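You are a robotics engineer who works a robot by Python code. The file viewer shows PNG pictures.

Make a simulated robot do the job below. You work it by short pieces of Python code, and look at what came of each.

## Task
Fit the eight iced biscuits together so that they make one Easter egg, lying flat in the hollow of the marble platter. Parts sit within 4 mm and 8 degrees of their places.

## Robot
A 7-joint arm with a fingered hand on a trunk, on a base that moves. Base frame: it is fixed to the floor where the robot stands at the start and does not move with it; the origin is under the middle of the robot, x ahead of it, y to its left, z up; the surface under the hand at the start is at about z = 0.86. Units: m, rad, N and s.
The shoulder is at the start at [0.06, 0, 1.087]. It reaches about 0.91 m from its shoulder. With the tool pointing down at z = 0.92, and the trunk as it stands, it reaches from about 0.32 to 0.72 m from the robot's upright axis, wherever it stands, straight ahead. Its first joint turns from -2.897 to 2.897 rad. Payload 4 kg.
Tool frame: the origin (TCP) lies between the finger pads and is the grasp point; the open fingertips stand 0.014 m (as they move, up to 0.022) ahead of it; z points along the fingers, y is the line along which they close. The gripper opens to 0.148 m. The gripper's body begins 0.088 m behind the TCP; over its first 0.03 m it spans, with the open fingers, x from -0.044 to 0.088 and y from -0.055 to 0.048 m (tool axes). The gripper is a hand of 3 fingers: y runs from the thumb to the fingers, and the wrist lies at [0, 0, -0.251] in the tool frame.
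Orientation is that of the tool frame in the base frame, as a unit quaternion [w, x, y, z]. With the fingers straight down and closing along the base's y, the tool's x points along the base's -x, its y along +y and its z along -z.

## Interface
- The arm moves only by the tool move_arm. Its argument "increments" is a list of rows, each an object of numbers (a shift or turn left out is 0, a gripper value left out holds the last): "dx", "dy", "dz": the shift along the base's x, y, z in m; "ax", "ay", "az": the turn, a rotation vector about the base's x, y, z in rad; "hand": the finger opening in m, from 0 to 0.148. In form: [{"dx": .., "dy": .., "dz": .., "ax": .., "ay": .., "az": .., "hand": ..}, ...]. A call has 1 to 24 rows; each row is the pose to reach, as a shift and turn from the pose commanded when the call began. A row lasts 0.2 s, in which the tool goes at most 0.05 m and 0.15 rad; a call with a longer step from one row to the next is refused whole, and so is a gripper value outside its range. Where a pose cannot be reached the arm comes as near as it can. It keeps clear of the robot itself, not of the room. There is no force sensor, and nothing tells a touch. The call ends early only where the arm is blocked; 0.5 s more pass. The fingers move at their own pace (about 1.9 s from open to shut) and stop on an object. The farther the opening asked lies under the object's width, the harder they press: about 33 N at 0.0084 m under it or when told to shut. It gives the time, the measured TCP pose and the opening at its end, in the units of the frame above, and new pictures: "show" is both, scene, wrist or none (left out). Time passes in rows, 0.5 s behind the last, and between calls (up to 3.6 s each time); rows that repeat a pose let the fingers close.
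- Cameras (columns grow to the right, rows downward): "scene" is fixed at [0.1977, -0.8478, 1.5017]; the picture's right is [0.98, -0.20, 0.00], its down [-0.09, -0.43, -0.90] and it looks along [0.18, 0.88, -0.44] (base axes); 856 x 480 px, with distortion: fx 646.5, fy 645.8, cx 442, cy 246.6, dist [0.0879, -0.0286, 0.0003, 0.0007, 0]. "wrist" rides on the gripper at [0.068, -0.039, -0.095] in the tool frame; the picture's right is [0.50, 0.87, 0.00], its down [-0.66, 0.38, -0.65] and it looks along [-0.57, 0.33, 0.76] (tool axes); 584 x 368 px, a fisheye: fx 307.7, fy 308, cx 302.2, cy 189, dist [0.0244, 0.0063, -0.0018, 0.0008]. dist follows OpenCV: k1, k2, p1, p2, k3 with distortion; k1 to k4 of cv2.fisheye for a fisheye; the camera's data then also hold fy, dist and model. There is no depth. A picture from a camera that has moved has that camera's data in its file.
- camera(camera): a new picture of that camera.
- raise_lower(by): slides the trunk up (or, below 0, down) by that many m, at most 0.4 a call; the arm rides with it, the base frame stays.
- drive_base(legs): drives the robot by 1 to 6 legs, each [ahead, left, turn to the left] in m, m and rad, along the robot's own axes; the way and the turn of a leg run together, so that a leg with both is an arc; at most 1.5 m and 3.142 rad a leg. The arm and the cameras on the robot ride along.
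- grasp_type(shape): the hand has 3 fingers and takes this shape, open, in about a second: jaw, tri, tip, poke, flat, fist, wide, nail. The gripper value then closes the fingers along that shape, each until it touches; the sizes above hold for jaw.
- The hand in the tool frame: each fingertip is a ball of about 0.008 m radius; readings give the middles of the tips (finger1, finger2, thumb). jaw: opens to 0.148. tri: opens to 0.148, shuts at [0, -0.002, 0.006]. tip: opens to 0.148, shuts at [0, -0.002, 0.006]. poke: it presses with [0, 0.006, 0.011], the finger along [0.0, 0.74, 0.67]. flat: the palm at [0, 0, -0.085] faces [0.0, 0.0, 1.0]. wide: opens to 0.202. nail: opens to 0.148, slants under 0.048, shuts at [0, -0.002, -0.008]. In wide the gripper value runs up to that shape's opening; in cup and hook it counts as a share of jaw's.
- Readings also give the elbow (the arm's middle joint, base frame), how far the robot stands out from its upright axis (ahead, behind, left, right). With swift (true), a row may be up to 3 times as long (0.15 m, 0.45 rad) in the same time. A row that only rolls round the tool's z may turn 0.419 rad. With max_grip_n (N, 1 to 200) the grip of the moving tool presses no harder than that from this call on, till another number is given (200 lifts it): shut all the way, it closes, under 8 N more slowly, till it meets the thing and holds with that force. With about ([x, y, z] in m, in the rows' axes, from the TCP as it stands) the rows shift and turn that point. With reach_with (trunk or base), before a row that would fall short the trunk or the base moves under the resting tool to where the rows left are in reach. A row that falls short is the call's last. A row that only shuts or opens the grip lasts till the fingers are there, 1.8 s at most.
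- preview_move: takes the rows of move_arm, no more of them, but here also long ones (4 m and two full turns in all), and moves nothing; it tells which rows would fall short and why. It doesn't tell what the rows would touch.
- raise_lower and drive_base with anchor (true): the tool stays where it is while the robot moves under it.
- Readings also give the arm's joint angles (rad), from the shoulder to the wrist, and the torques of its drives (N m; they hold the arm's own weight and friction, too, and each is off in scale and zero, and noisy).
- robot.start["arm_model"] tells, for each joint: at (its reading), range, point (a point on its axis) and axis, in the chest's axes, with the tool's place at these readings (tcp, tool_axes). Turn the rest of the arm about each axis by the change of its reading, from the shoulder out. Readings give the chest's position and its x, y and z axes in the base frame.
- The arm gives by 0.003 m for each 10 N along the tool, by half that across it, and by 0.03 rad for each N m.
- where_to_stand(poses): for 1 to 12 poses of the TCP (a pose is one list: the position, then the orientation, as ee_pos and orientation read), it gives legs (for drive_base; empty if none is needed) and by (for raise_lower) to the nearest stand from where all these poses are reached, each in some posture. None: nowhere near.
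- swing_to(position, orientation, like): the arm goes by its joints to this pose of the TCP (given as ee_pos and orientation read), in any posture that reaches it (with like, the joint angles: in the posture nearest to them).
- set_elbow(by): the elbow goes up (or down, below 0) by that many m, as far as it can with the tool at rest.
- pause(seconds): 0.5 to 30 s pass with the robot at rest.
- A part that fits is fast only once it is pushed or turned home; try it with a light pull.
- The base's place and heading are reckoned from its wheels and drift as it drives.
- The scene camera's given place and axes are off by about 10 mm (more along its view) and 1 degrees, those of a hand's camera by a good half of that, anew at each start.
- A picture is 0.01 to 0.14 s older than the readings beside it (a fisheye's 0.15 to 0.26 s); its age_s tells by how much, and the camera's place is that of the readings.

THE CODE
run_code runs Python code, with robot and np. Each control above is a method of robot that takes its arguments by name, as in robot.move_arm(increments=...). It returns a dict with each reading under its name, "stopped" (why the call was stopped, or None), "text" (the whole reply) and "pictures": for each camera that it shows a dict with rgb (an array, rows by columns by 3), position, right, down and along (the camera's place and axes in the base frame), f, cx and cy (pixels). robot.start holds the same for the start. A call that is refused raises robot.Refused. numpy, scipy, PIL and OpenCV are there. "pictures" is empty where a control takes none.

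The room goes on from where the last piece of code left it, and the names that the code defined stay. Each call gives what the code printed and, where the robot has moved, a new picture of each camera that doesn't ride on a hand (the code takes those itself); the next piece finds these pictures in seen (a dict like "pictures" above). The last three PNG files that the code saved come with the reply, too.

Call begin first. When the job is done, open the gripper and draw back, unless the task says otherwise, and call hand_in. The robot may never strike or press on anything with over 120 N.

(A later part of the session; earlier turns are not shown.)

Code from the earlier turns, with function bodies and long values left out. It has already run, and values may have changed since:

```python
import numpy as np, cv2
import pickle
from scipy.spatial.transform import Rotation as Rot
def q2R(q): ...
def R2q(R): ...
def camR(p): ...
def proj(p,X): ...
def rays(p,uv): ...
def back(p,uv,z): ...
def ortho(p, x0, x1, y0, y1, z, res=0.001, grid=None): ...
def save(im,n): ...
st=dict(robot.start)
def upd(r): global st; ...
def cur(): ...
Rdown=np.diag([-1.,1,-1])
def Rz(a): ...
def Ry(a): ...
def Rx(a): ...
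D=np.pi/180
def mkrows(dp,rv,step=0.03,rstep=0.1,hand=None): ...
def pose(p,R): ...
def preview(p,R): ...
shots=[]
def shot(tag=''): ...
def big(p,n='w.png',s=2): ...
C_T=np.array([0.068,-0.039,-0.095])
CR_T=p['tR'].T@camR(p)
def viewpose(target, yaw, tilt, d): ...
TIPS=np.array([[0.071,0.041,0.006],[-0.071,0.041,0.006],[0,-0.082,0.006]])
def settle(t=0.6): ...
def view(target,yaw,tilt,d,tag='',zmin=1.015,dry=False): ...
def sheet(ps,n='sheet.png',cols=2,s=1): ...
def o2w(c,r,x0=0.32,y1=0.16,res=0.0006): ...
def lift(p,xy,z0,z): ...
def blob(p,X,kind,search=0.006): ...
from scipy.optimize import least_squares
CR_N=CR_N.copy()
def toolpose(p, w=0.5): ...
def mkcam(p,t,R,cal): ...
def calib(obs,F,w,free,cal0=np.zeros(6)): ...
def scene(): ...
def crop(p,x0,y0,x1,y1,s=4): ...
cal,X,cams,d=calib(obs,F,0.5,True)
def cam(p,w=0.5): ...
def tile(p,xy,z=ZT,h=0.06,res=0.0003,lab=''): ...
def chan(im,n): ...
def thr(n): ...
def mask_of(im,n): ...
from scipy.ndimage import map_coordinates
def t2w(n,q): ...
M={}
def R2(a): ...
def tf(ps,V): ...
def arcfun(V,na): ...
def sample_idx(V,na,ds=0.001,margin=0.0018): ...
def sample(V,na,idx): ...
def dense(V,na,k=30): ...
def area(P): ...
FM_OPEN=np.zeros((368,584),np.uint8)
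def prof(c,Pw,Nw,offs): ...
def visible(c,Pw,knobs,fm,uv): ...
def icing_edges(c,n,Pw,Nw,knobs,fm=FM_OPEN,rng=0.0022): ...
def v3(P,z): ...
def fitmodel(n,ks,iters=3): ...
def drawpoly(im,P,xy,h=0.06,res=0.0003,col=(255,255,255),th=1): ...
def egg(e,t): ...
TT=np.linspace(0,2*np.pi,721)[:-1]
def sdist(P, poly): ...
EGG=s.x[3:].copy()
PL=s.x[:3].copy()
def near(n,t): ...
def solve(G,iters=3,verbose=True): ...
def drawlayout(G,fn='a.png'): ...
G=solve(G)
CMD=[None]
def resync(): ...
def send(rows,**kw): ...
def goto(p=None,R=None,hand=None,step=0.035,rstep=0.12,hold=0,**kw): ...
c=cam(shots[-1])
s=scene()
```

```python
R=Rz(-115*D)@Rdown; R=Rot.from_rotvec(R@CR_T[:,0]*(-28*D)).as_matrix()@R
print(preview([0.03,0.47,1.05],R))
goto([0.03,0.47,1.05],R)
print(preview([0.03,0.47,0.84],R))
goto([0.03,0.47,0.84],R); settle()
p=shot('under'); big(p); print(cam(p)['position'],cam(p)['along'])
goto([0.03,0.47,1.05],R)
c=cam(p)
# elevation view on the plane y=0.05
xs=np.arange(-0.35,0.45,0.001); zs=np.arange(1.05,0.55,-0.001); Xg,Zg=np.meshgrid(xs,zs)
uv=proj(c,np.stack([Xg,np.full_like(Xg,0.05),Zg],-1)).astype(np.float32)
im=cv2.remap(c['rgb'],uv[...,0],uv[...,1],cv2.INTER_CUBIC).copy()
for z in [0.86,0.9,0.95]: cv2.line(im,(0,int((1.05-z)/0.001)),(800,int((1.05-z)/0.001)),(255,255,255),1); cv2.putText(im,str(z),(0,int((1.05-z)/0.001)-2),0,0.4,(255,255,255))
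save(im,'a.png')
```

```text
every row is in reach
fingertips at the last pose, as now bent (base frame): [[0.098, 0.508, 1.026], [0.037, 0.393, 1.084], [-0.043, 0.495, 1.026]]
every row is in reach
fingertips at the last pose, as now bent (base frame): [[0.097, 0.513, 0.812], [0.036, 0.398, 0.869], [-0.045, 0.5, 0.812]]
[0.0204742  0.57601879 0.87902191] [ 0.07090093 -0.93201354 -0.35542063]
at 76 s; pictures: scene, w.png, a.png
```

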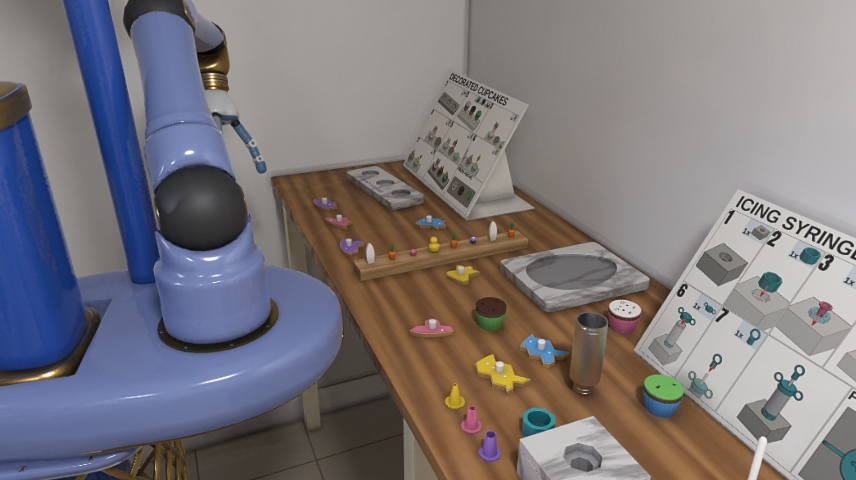

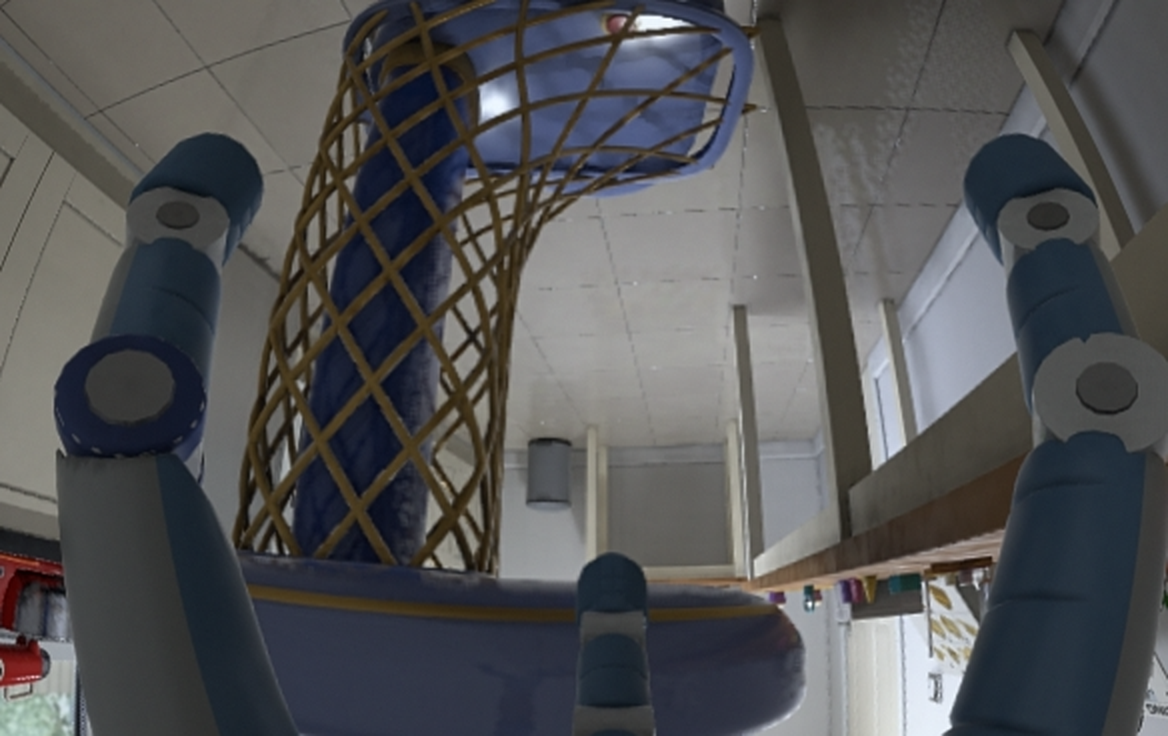

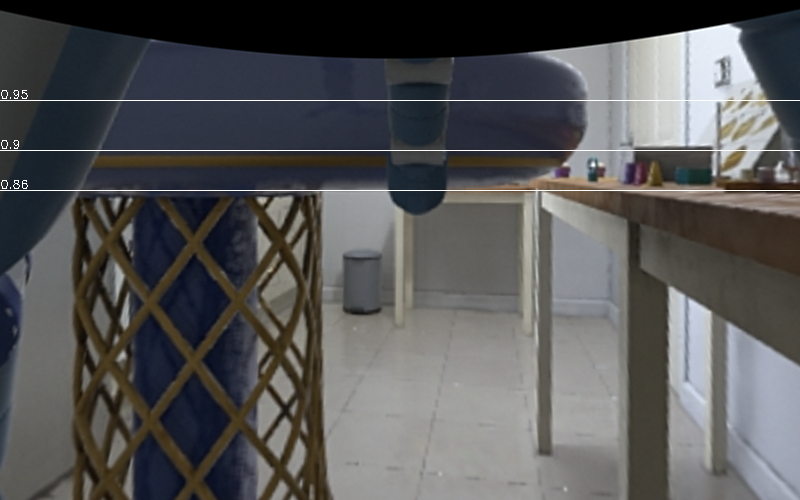

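```python
print(st['stands out'])
# table edge from calibrated wrist views
pts=[]
for k,ys in [(13,np.arange(0.0,0.2,0.02)),(12,np.arange(0.1,0.24,0.02)),(21,np.arange(0.42,0.66,0.03)),(22,np.arange(0.2,0.5,0.03))]:
    c=cam(shots[k])
    for y in ys:
        xs=np.arange(-0.03,0.03,0.0005)+(0.274-0.196*y)/0.98
        uv=proj(c,np.c_[xs,np.full(len(xs),y),np.full(len(xs),0.86)])
        if uv.min()<2 or uv[:,1].max()>365 or uv[:,0].max()>580 or FM_OPEN[uv[:,1].astype(int),uv[:,0].astype(int)].any(): continue
        f=np.stack([map_coordinates(c['rgb'][...,j].astype(float),[uv[:,1],uv[:,0]],order=1) for j in range(3)],1)
        g=(f[:,0]-f[:,2])/f.sum(1); pts.append((k,xs[np.argmax(np.convolve(np.gradient(g),np.ones(5),'same'))],y))
pts=np.array(pts); a=PL[2]; print(np.c_[pts,pts[:,1]*np.cos(a)+pts[:,2]*np.sin(a)].round(4))
c=cam(shots[-1])
xs=np.arange(0.05,0.33,0.00025); zs=np.arange(1.0,0.82,-0.00025); Xg,Zg=np.meshgrid(xs,zs)
uv=proj(c,np.stack([Xg,np.full_like(Xg,0.05),Zg],-1)).astype(np.float32)
im=cv2.remap(c['rgb'],uv[...,0],uv[...,1],cv2.INTER_CUBIC).copy()
for z in [0.86,0.88,0.9]: cv2.line(im,(0,int((1.0-z)/0.00025)),(1200,int((1.0-z)/0.00025)),(255,255,255),1); cv2.putText(im,str(z),(0,int((1.0-z)/0.00025)-2),0,0.5,(255,255,255))
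for x in [0.1,0.15,0.2,0.25]: cv2.line(im,(int((x-0.05)/0.00025),400),(int((x-0.05)/0.00025),720),(255,255,255),1); cv2.putText(im,str(x),(int((x-0.05)/0.00025)+2,700),0,0.5,(255,255,255))
save(im,'a.png')
```

```text
[0.261, 0.285, 0.642, 0.261]
[[1.300e+01 2.916e-01 0.000e+00 2.862e-01]
 [1.300e+01 2.846e-01 2.000e-02 2.831e-01]
 [1.300e+01 2.816e-01 4.000e-02 2.840e-01]
 [1.300e+01 2.406e-01 6.000e-02 2.476e-01]
 [1.300e+01 2.726e-01 8.000e-02 2.829e-01]
 [1.300e+01 2.606e-01 1.000e-01 2.750e-01]
 [1.300e+01 2.636e-01 1.200e-01 2.817e-01]
 [1.300e+01 2.596e-01 1.400e-01 2.817e-01]
 [1.300e+01 2.556e-01 1.600e-01 2.816e-01]
 [1.300e+01 2.516e-01 1.800e-01 2.815e-01]
 [1.200e+01 2.371e-01 1.600e-01 2.634e-01]
 [1.200e+01 2.311e-01 1.800e-01 2.614e-01]
 [2.100e+01 1.716e-01 4.200e-01 2.491e-01]
 [2.100e+01 1.906e-01 4.500e-01 2.735e-01]
 [2.100e+01 1.841e-01 4.800e-01 2.729e-01]
 [2.100e+01 1.781e-01 5.100e-01 2.728e-01]
 [2.100e+01 1.711e-01 5.400e-01 2.717e-01]
 [2.100e+01 1.651e-01 5.700e-01 2.716e-01]
 [2.100e+01 1.586e-01 6.000e-01 2.710e-01]
 [2.100e+01 1.521e-01 6.300e-01 2.703e-01]
 [2.200e+01 2.491e-01 2.000e-01 2.829e-01]
 [2.200e+01 2.421e-01 2.300e-01 2.818e-01]
 [2.200e+01 2.356e-01 2.600e-01 2.812e-01]
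 [2.200e+01 2.286e-01 2.900e-01 2.801e-01]
 [2.200e+01 2.221e-01 3.200e-01 2.795e-01]
 [2.200e+01 2.136e-01 3.500e-01 2.769e-01]
 [2.200e+01 2.096e-01 3.800e-01 2.787e-01]
 [2.200e+01 1.971e-01 4.100e-01 2.722e-01]
 [2.200e+01 1.951e-01 4.400e-01 2.760e-01]
 [2.200e+01 1.886e-01 4.700e-01 2.754e-01]]
at 76 s; pictures: a.png
```

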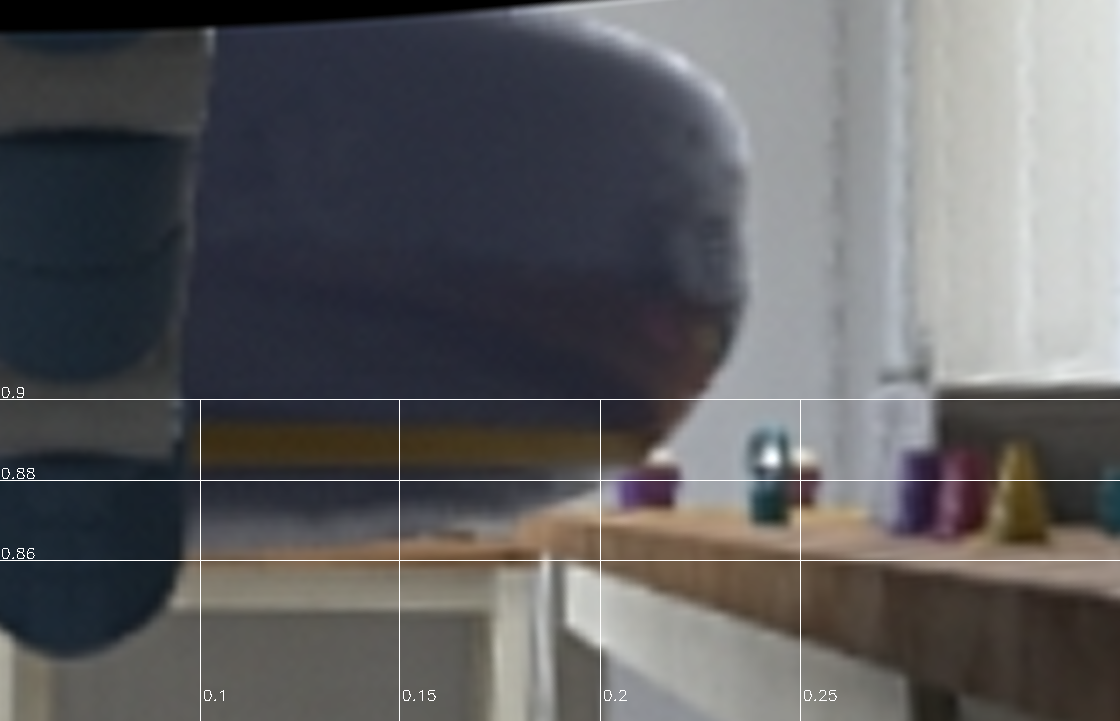

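```python
goto([0.12,0.48,1.10],Rz(-90*D)@Rdown)
goto([0.40,0.25,1.10],Rz(-60*D)@Rdown)
def drive(legs):
    t0=st['t']; r=upd(robot.drive_base(legs=legs)); print('dt',round(r['t']-t0,2),r['robot x, y, heading'],r['chest position'],r['stopped']); return r
settle()
r=drive([[-0.04,0,0]])
r=drive([[0,0.14,0]])
r=drive([[-0.03,0,0]])
r=drive([[0.03,0,0]])
r=drive([[0.03,0,0]])
print(r['text'])
```

```text
dt 1.1 [-0.0394, -0.0006, 0.003] [-0.0394, 0.0004, 1.1536] None
dt 2.0 [-0.0406, 0.1445, 0.005] [-0.04, 0.1439, 1.1517] None
dt 1.2 [-0.0664, 0.1451, 0.006] [-0.0671, 0.1443, 1.1529] None
dt 0.8 [-0.0395, 0.1452, 0.0] [-0.0373, 0.1448, 1.1537] None
dt 1.1 [-0.0104, 0.1473, -0.0] [-0.0081, 0.1447, 1.153] None
t: 86.9
ee_pos: [0.3903, 0.3961, 1.1001]
orientation: [0.001, 0.501, 0.866, 0.001]
grip_width: 0.1479
shape: jaw
fingertips: [[0.0709, 0.0413, 0.0063], [-0.0712, 0.0405, 0.0059], [-0.0003, -0.0824, 0.0054]]
joint angles: [-1.045, 0.274, -0.489, 1.812, 0.143, 1.087, -0.014]
joint torques: [0.9, -9.22, -0.78, -3.98, 0.03, 0.06, 0.07]
elbow: [0.1289, 0.2416, 1.4668]
trunk travel left (down, up): [-0.588, 0.002]
robot x, y, heading: [-0.0104, 0.1473, -0.0]
stands out: [0.483, 0.336, 0.34, 0.293]
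chest position: [-0.0081, 0.1447, 1.153]
chest axes: [[1.0, 0.0045, -0.0004], [-0.0045, 1.0, -0.0001], [0.0004, 0.0001, 1.0]]
at 87 s; pictures: scene
```

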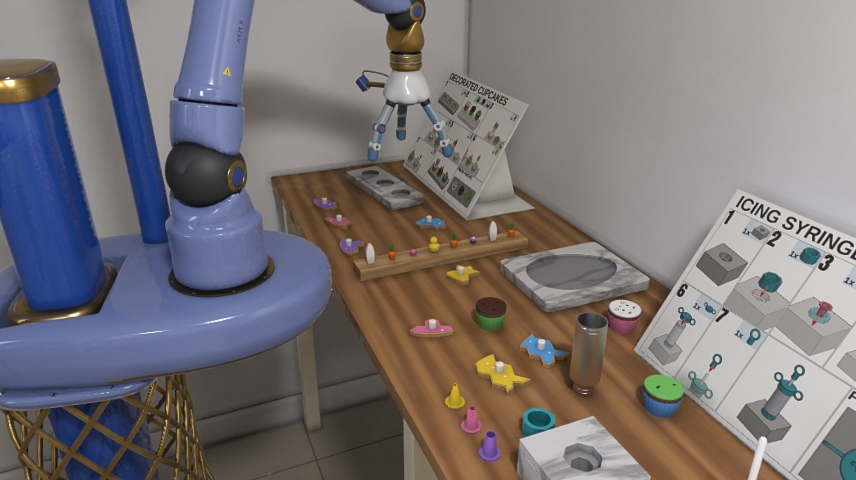

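```python
resync()
goto([0.42,0.1,1.12],Rz(-20*D)@Rdown)
R=Rz(10*D)@Rdown; R=Rot.from_rotvec(R@CR_T[:,0]*(20*D)).as_matrix()@R
print(preview([0.27,-0.2,1.12],R))
goto([0.27,-0.2,1.12],R); settle()
p=shot('base'); big(p); print(st['text'])
save(ortho(cam(p),-0.3,0.6,-0.35,0.55,0.05,0.001,0.1),'a.png')
```

```text
every row is in reach
fingertips at the last pose, as now bent (base frame): [[0.192, -0.169, 1.127], [0.326, -0.15, 1.085], [0.283, -0.278, 1.128]]
t: 93.1
ee_pos: [0.2707, -0.2013, 1.1209]
orientation: [-0.14, -0.085, 0.982, -0.099]
grip_width: 0.1479
shape: jaw
fingertips: [[0.0709, 0.0413, 0.0063], [-0.0712, 0.0405, 0.0059], [-0.0003, -0.0824, 0.0054]]
joint angles: [0.037, 0.302, -0.908, 1.854, -0.124, 1.086, -2.601]
joint torques: [0.76, -7.71, -2.05, -3.82, -0.24, -0.07, 0.12]
elbow: [0.1717, 0.1156, 1.4678]
trunk travel left (down, up): [-0.588, 0.002]
robot x, y, heading: [-0.0105, 0.1473, -0.0]
stands out: [0.404, 0.336, 0.339, 0.439]
chest position: [-0.0086, 0.1445, 1.1532]
chest axes: [[1.0, 0.0045, 0.0], [-0.0045, 1.0, 0.0], [0.0, 0.0, 1.0]]
at 93 s; pictures: scene, w.png, a.png
```

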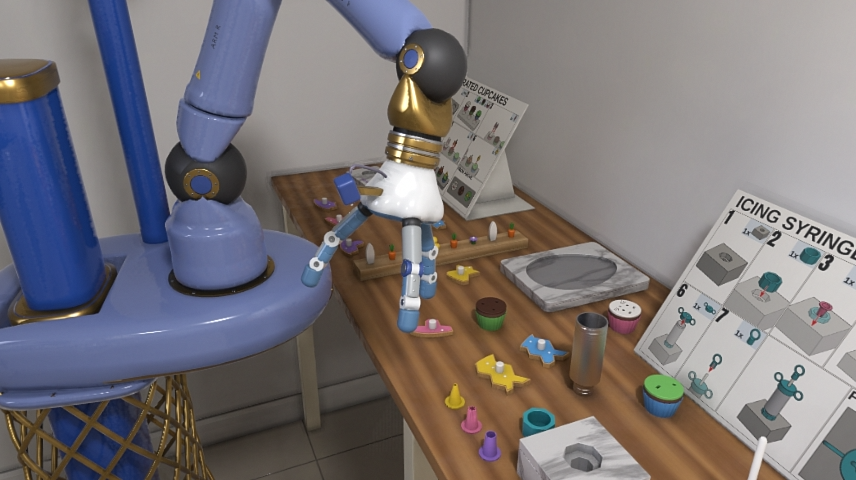

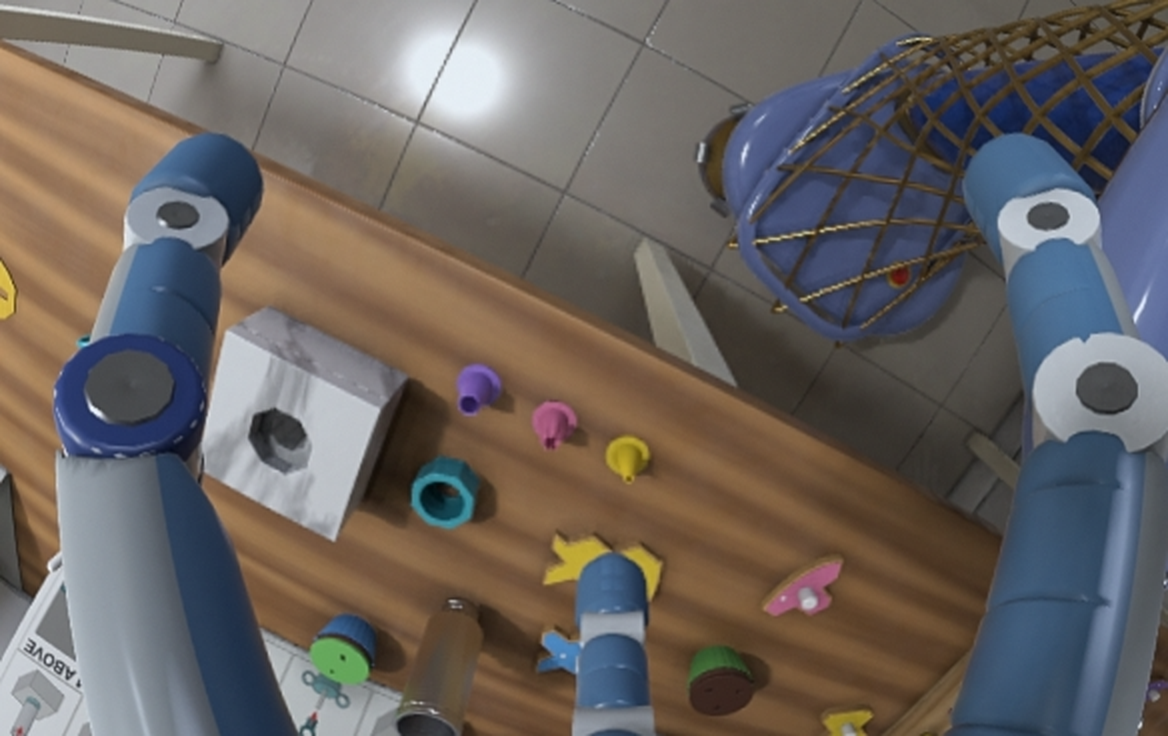

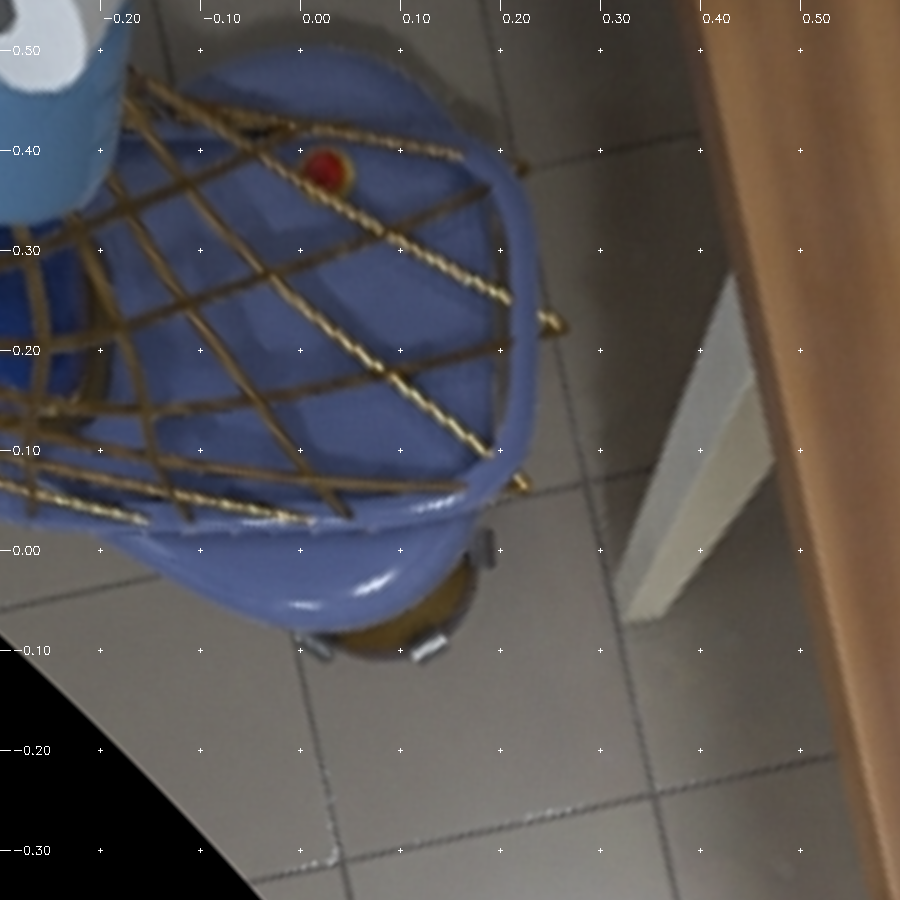

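```python
goto([0.40,0.12,1.10],Rz(-20*D)@Rdown); settle()
r=drive([[0.03,0,0]]); print(r['chest axes'])
r=drive([[0.015,0,0]]); print(r['chest axes'])
resync(); print(st['text'])
```

```text
dt 0.9 [0.0211, 0.1448, 0.007] [0.0208, 0.1462, 1.1537] None
[[1.0, 0.0042, 0.0008], [-0.0042, 1.0, -0.0001], [-0.0008, 0.0001, 1.0]]
dt 1.2 [0.0378, 0.1465, 0.0] [0.0359, 0.1447, 1.1523] None
[[1.0, 0.004, 0.0003], [-0.004, 1.0, -0.0001], [-0.0003, 0.0001, 1.0]]
t: 99.2
ee_pos: [0.4444, 0.121, 1.1011]
orientation: [-0.001, 0.173, 0.985, -0.001]
grip_width: 0.1479
shape: jaw
fingertips: [[0.0709, 0.0413, 0.0063], [-0.0712, 0.0405, 0.0059], [-0.0003, -0.0824, 0.0054]]
joint angles: [-0.497, 0.063, -0.593, 2.058, 0.04, 1.035, -1.335]
joint torques: [0.83, -6.12, 0.32, -3.89, -0.02, -0.01, 0.07]
elbow: [0.1487, 0.1509, 1.4855]
trunk travel left (down, up): [-0.588, 0.002]
robot x, y, heading: [0.0378, 0.1465, 0.0]
stands out: [0.499, 0.342, 0.34, 0.293]
chest position: [0.0361, 0.1447, 1.1523]
chest axes: [[1.0, 0.0039, 0.0], [-0.0039, 1.0, -0.0001], [0.0, 0.0001, 1.0]]
at 99 s; pictures: scene
```

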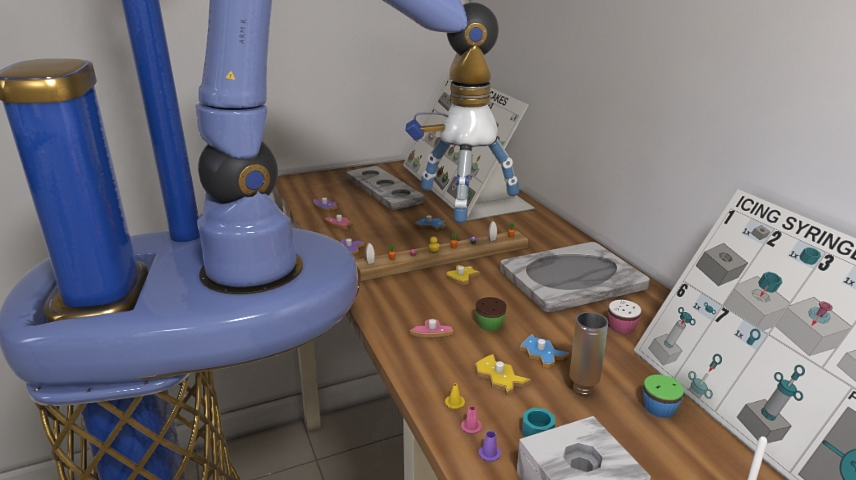

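```python
r=drive([[0.02,0,0]]); print(r['chest axes'])
resync(); print(st['text'])
for P in [[0.759,0.218,0.888],[0.752,0.261,0.888],[0.759,0.218,0.95]]:
    print(P,preview(P,Rz(-40*D)@Rdown)[:200])
```

```text
dt 1.2 [0.0546, 0.145, 0.005] [0.057, 0.1455, 1.1529] None
[[1.0, 0.0039, 0.0002], [-0.0039, 1.0, -0.0001], [-0.0002, 0.0001, 1.0]]
t: 101.4
ee_pos: [0.4645, 0.1196, 1.1014]
orientation: [-0.001, 0.173, 0.985, -0.001]
grip_width: 0.1479
shape: jaw
fingertips: [[0.0709, 0.0413, 0.0063], [-0.0712, 0.0405, 0.0059], [-0.0003, -0.0824, 0.0054]]
joint angles: [-0.497, 0.063, -0.593, 2.058, 0.04, 1.035, -1.335]
joint torques: [0.88, -6.09, 0.32, -3.87, -0.01, -0.01, 0.09]
elbow: [0.1731, 0.1494, 1.487]
trunk travel left (down, up): [-0.588, 0.002]
robot x, y, heading: [0.0544, 0.1449, 0.005]
stands out: [0.499, 0.334, 0.34, 0.293]
chest position: [0.0571, 0.1455, 1.1529]
chest axes: [[1.0, 0.0039, 0.0], [-0.0039, 1.0, -0.0001], [0.0, 0.0001, 1.0]]
[0.759, 0.218, 0.888] every row is in reach
fingertips at the last pose, as now bent (base frame): [[0.731, 0.296, 0.883], [0.84, 0.205, 0.882], [0.706, 0.156, 0.883]]
[0.752, 0.261, 0.888] every row is in reach
fingertips at the last pose, as now bent (base frame): [[0.724, 0.339, 0.883], [0.833, 0.248, 0.882], [0.699, 0.199, 0.883]]
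[0.759, 0.218, 0.95] every row is in reach
fingertips at the last pose, as now bent (base frame): [[0.731, 0.296, 0.945], [0.84, 0.205, 0.944], [0.706, 0.156, 0.945]]
at 101 s; pictures: scene
```

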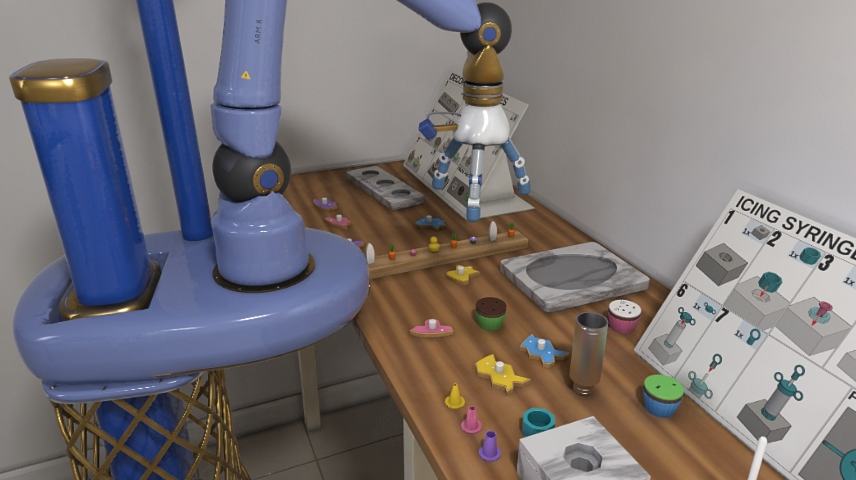

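```python
NW=np.array([np.cos(12.2*D),np.sin(12.2*D),0])
def wallgap(P,R,open_=True):
    pts=[(C_T,0.03),(np.array([0,0,-0.251]),0.065),(np.array([0,0,-0.11]),0.058)]
    pts+=[(t,0.014) for t in (TIPS if open_ else TIPS*[0.6,0.6,1])]
    return min(0.875-(P+R@q)@NW-r for q,r in pts)
def view(target,yaw,tilt,d,tag='',zmin=0.95,dry=False):
    P,R=viewpose(target,yaw,tilt,d)
    tp=P+TIPS@R.T
    pv=preview(P,R); wg=wallgap(P,R)
    ok=pv.startswith('every')
    if dry or not ok or tp[:,2].min()<zmin or wg<0.02:
        print('view',yaw,tilt,d,P.round(3),'tipz',tp[:,2].min().round(3),'wall',round(wg,3),pv[:150] if not ok else 'ok'); return None
    goto(P,R); settle(); return shot(tag)
n5=len(shots)
for a in [([0.71,0.23,0.88],-20,12,0.26),([0.69,0.21,0.88],-70,20,0.26),([0.69,0.21,0.88],-108,30,0.26),([0.69,0.21,0.88],-108,5,0.25),([0.69,0.25,0.88],30,15,0.26),([0.69,0.25,0.88],65,20,0.26),([0.68,0.23,0.88],-20,0,0.22)]:
    view(*a,tag='plat',zmin=0.94)
sheet(shots[n5:],cols=2); print(n5,len(shots))
```

```text
25 32
at 123 s; pictures: scene, sheet.png
```

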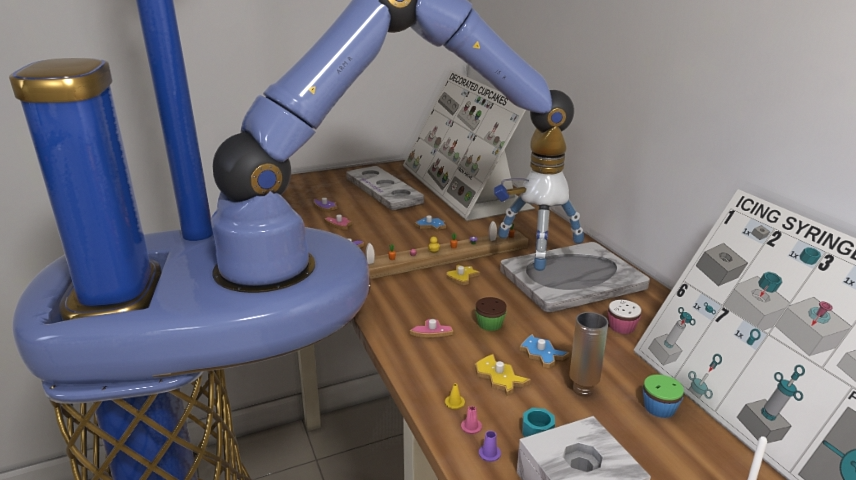

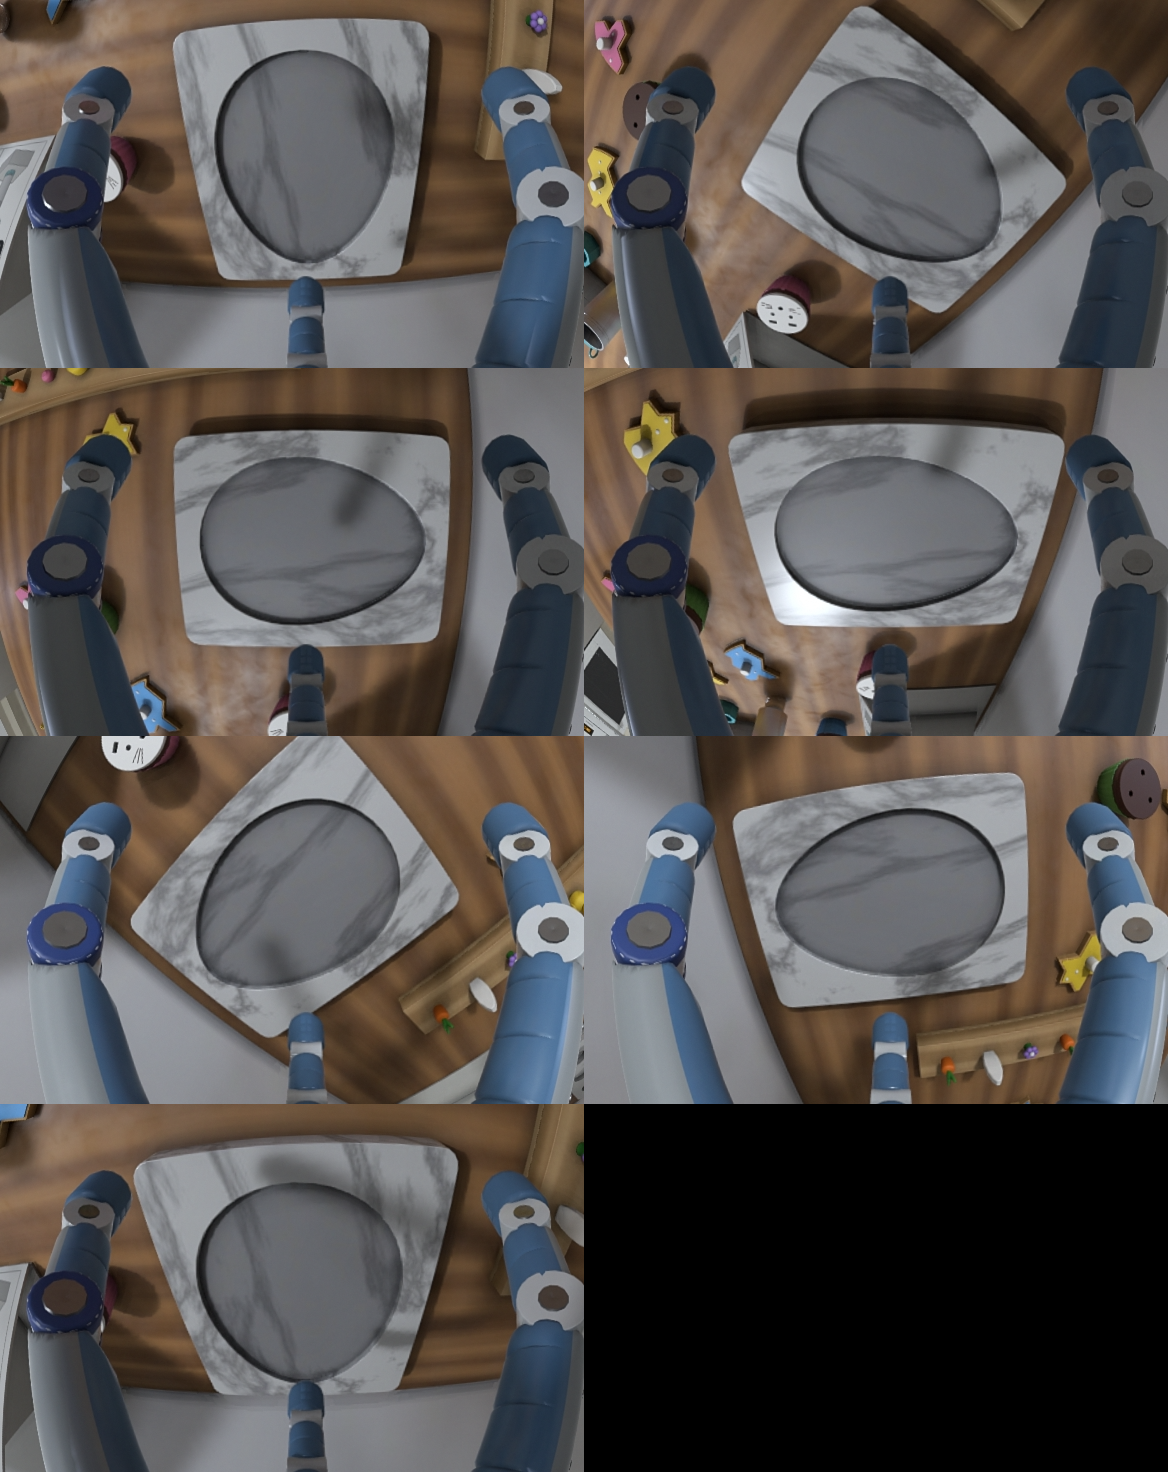

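```python
PK=list(range(25,32))
def portho(c,z,res=0.0005,hx=0.135,hy=0.105,ch=None,pl=None):
    pl=PL if pl is None else pl
    xs=np.arange(-hx,hx+1e-9,res); ys=np.arange(hy,-hy-1e-9,-res); Xg,Yg=np.meshgrid(xs,ys)
    W=tf(pl,np.stack([Xg,Yg],-1).reshape(-1,2)).reshape(Xg.shape+(2,))
    uv=proj(c,np.concatenate([W,np.full(Xg.shape+(1,),z)],-1)).astype(np.float32)
    src=c['rgb'] if ch is None else ch
    im=cv2.remap(src,uv[...,0],uv[...,1],cv2.INTER_CUBIC)
    ok=cv2.remap((1-FM_OPEN).astype(np.uint8),uv[...,0],uv[...,1],cv2.INTER_NEAREST)>0
    return im,ok,Xg,Yg
im,ok,Xg,Yg=portho(cam(shots[27]),0.88)
dE=sdist(np.c_[Xg[::1,::1].ravel(),Yg.ravel()],egg(EGG,TT[::12])).reshape(Xg.shape)
mtop=(dE>0.005)&(abs(Xg)<0.112)&(abs(Yg)<0.085); mfl=dE<-0.009
def hp(c,z,m):
    g=np.log(c['rgb'].astype(np.float32).mean(2)+1)
    im,ok,_,_=portho(c,z,ch=g); w=(ok&m).astype(np.float32)
    lo=cv2.GaussianBlur(im*w,(0,0),8)/(cv2.GaussianBlur(w,(0,0),8)+1e-6)
    hi=cv2.GaussianBlur(im*w,(0,0),1.2)/(cv2.GaussianBlur(w,(0,0),1.2)+1e-6)
    return (hi-lo)*w,w
for nm,m in [('top',mtop),('floor',mfl)]:
    out=[]
    for z in np.arange(0.868,0.887,0.001):
        H=[hp(cam(shots[k]),z,m)[0] for k in PK]; Hn=[h/np.linalg.norm(h) for h in H]
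        out.append((round(z,3),round(float((np.linalg.norm(sum(Hn))**2-7)/42),3)))
    print(nm,out)
sheet([portho(cam(shots[k]),0.879)[0] for k in PK],'a.png',cols=3)
```

```text
top [(np.float64(0.868), 0.099), (np.float64(0.869), 0.117), (np.float64(0.87), 0.135), (np.float64(0.871), 0.152), (np.float64(0.872), 0.175), (np.float64(0.873), 0.218), (np.float64(0.874), 0.287), (np.float64(0.875), 0.388), (np.float64(0.876), 0.505), (np.float64(0.877), 0.62), (np.float64(0.878), 0.728), (np.float64(0.879), 0.82), (np.float64(0.88), 0.872), (np.float64(0.881), 0.862), (np.float64(0.882), 0.797), (np.float64(0.883), 0.689), (np.float64(0.884), 0.566), (np.float64(0.885), 0.44), (np.float64(0.886), 0.337), (np.float64(0.887), 0.27)]
floor [(np.float64(0.868), 0.407), (np.float64(0.869), 0.49), (np.float64(0.87), 0.584), (np.float64(0.871), 0.685), (np.float64(0.872), 0.784), (np.float64(0.873), 0.863), (np.float64(0.874), 0.897), (np.float64(0.875), 0.877), (np.float64(0.876), 0.81), (np.float64(0.877), 0.72), (np.float64(0.878), 0.626), (np.float64(0.879), 0.541), (np.float64(0.88), 0.476), (np.float64(0.881), 0.433), (np.float64(0.882), 0.403), (np.float64(0.883), 0.382), (np.float64(0.884), 0.385), (np.float64(0.885), 0.398), (np.float64(0.886), 0.399), (np.float64(0.887), 0.378)]
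at 123 s; pictures: a.png
```

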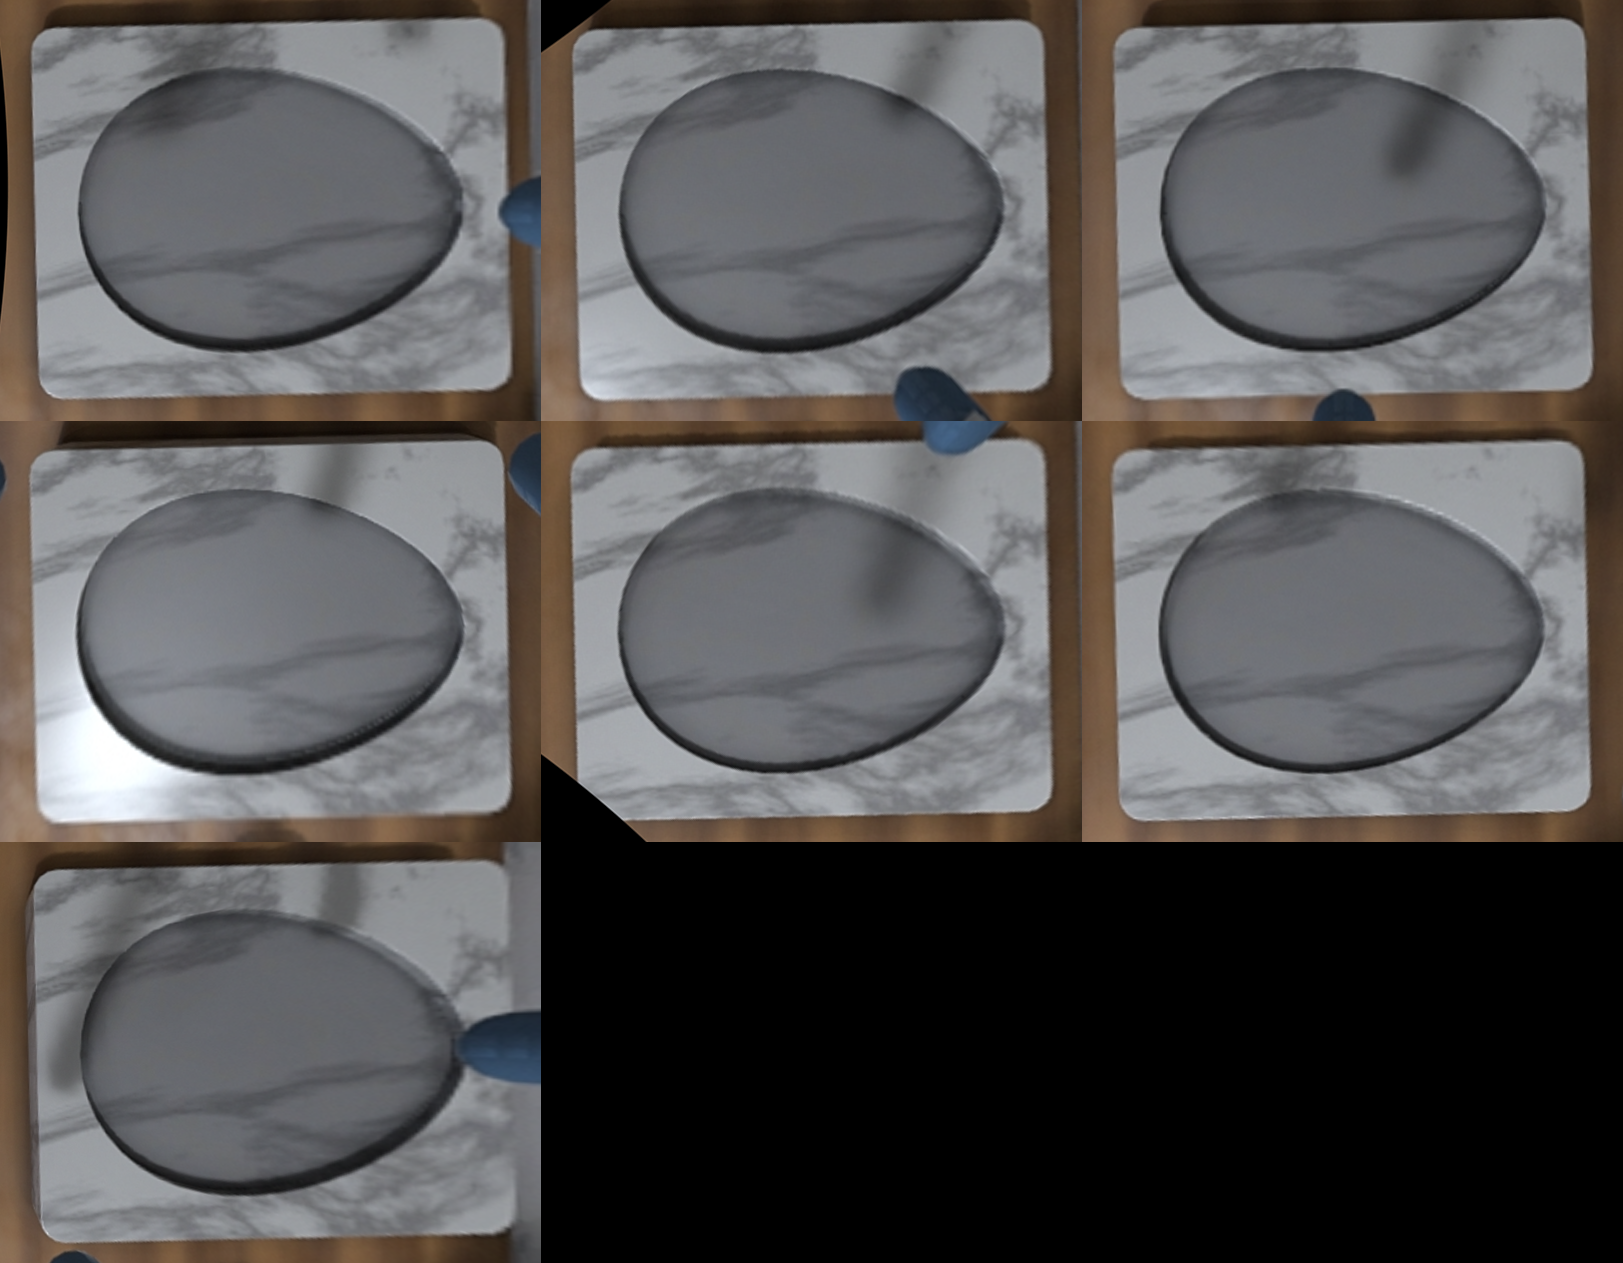

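```python
ZP=0.8803; ZF=0.8742
PL=np.array([0.6933,0.2271,PL[2]+1.2*D]); RECT=np.array([0.1178,0.0925])
def movecam(c,d,piv):
    q=dict(c); Rr=Rot.from_rotvec(d[3:]).as_matrix()
    q['position']=piv+Rr@(c['position']-piv)+d[:3]; q['right'],q['down'],q['along']=(Rr@camR(c)).T
    q['t']=piv+Rr@(c['t']-piv)+d[:3]; q['R']=Rr@c['R']; return q
RIMC=np.zeros(13)
def rimpts(t,rc=None,e=None):
    rc=RIMC if rc is None else rc; e=EGG if e is None else e
    P=egg(e,t); Tn=egg(e,t+1e-4)-egg(e,t-1e-4); Tn/=np.linalg.norm(Tn,axis=1)[:,None]; N=np.c_[Tn[:,1],-Tn[:,0]]
    B=np.stack([np.ones_like(t)]+[np.cos(k*t) for k in range(1,9)]+[np.sin(k*t) for k in range(2,6)],1)
    return P+N*(B@rc)[:,None],N,B
def rectpts():
    a,b=RECT; u=np.arange(-a+0.014,a-0.013,0.003); v=np.arange(-b+0.014,b-0.013,0.003)
    P=np.vstack([np.c_[u,0*u+b],np.c_[u,0*u-b],np.c_[0*v+a,v],np.c_[0*v-a,v]])
    N=np.vstack([np.tile([0,1.],(len(u),1)),np.tile([0,-1.],(len(u),1)),np.tile([1.,0],(len(v),1)),np.tile([-1.,0],(len(v),1))]); return P,N
def peak(d,offs):
    j=np.argmax(d)
    if j<2 or j>len(d)-3: return np.nan,0
    lo=j
    while lo>0 and d[lo-1]>0.5*d[j]: lo-=1
    hi=j
    while hi<len(d)-1 and d[hi+1]>0.5*d[j]: hi+=1
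    if lo==0 or hi==len(d)-1: return np.nan,0
    w=d[lo:hi+1]-0.5*d[j]; return (w*offs[lo:hi+1]).sum()/w.sum(),d[j]
def plat_edges(c,fm,rng=0.0025,occ=None):
    offs=np.arange(-rng,rng+1e-9,0.0001); out=[]
    t=np.linspace(0,2*np.pi,181)[:-1]; P,N,B=rimpts(t)
    for kind,(P,N) in [('rim',(P,N)),('rect',rectpts())]:
        Pw=v3(tf(PL,P),ZP); Nw=v3(N@R2(PL[2]).T,0)
        rgb,uv=prof(c,Pw,Nw,offs); ok=visible(c,Pw,[],fm,uv)
        view_=c['position']-Pw; sl=(view_*Nw).sum(1)/view_[:,2]
        if kind=='rim':
            g=rgb.mean(2); sg=1
            ok&=(sl>-0.05)|(Nw[:,1]<-0.35)      # occluding edge, or a wall in shadow
            f=rgb+4; ok&=((f.max(2)-f.min(2))/f.mean(2)).max(1)<0.35
        else:
            g=rgb[...,2]; sg=-1; ok&=sl<0.0
            f=rgb+4; ok&=((f[:,-5:,0]-f[:,-5:,2])/f[:,-5:].sum(2)).mean(1)>0.08
        if occ is not None: ok&=~occ(Pw)
        for i in np.where(ok)[0]:
            e,s_=peak(sg*np.gradient(g[i]),offs)
            if not np.isnan(e) and s_>0.012*g[i].max()*0.8: out.append((kind,i,proj(c,[Pw[i]+Nw[i]*e])[0]))
    return out
def edge_res(c,E,pl,rc,rect):
    t=np.linspace(0,2*np.pi,181)[:-1]; P1,N1,_=rimpts(t,rc); P2,N2=rectpts(); P2=P2+N2*(abs(N2)@(rect-RECT))[:,None]
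    if not E: return np.zeros(0)
    P=np.array([P1[e[1]] if e[0]=='rim' else P2[e[1]] for e in E]); N=np.array([N1[e[1]] if e[0]=='rim' else N2[e[1]] for e in E])
    W=back(c,np.array([e[2] for e in E]),ZP)[:,:2]
    return (((W-pl[:2])@R2(pl[2])-P)*N).sum(1)
SIG=np.array([.0005]*3+[.001]*3)
CP={k:cam(shots[k]) for k in PK}; C0=dict(CP)
for it in range(3):
    EE={k:plat_edges(CP[k],FM_OPEN,0.004 if it==0 else 0.0025) for k in PK}
    def f(x):
        r=[]
        for i,k in enumerate(PK):
            d=x[18+6*i:24+6*i]; r+= [edge_res(movecam(C0[k],d,C0[k]['t']),EE[k],x[:3],x[3:16],x[16:18])/0.00025,d/SIG]
        r.append(x[3:16]/0.002); return np.concatenate(r)
    s=least_squares(f,np.r_[PL,RIMC,RECT,np.zeros(42)],loss='soft_l1',x_scale=0.001)
    PL=s.x[:3].copy(); RIMC=s.x[3:16].copy(); RECT=s.x[16:18].copy()
    CP={k:movecam(C0[k],s.x[18+6*i:24+6*i],C0[k]['t']) for i,k in enumerate(PK)}
    print(PL.round(5),PL[2]/D,RECT.round(5),(RIMC*1000).round(2),np.sqrt((s.fun**2).mean())*0.25,[len(EE[k]) for k in PK])
print((s.x[18:].reshape(-1,6)*1000).round(2))
ims=[]
for k in [25,27,30,31]:
    im=portho(CP[k],ZP,0.00035)[0].copy()
    for e in EE[k]:
        w=(back(CP[k],[e[2]],ZP)[0,:2]-PL[:2])@R2(PL[2]); cv2.circle(im,(int(round((w[0]+0.135)/0.00035)),int(round((0.105-w[1])/0.00035))),1,(255,0,0),-1)
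    ims.append(im)
sheet(ims,'a.png')
```

```text
[0.69266 0.22747 0.21562] 12.354382016471313 [0.11744 0.09239] [-0.27  0.39 -0.05 -0.43 -0.02 -0.02 -0.03 -0.01 -0.01  0.07 -0.01 -0.
  0.03] 0.15601281912327208 [330, 329, 304, 296, 294, 322, 240]
[0.69265 0.22747 0.21557] 12.35098761236794 [0.11744 0.0924 ] [-0.27  0.38 -0.06 -0.46 -0.03 -0.02 -0.03 -0.02 -0.01  0.08 -0.01 -0.02
  0.03] 0.15605360280893132 [329, 330, 304, 287, 295, 322, 242]
[0.69265 0.22747 0.21557] 12.351053891454768 [0.11744 0.0924 ] [-0.27  0.38 -0.06 -0.46 -0.03 -0.02 -0.03 -0.02 -0.01  0.08 -0.01 -0.02
  0.03] 0.1560540570067534 [329, 330, 304, 287, 295, 322, 242]
[[ 0.13 -0.22  0.03  0.05  1.05 -0.28]
 [-0.2   0.25  0.34  0.13 -0.16 -0.43]
 [-0.26 -0.39 -0.09 -0.7   1.12  0.44]
 [ 0.26 -0.47 -0.54  0.17  1.5  -0.98]
 [ 0.38  0.3  -0.82  1.17  0.98  0.59]
 [ 0.15  0.6   0.37 -0.44  0.2   0.07]
 [-0.61 -0.02 -0.38  0.44  0.38  0.38]]
at 123 s; pictures: a.png
```

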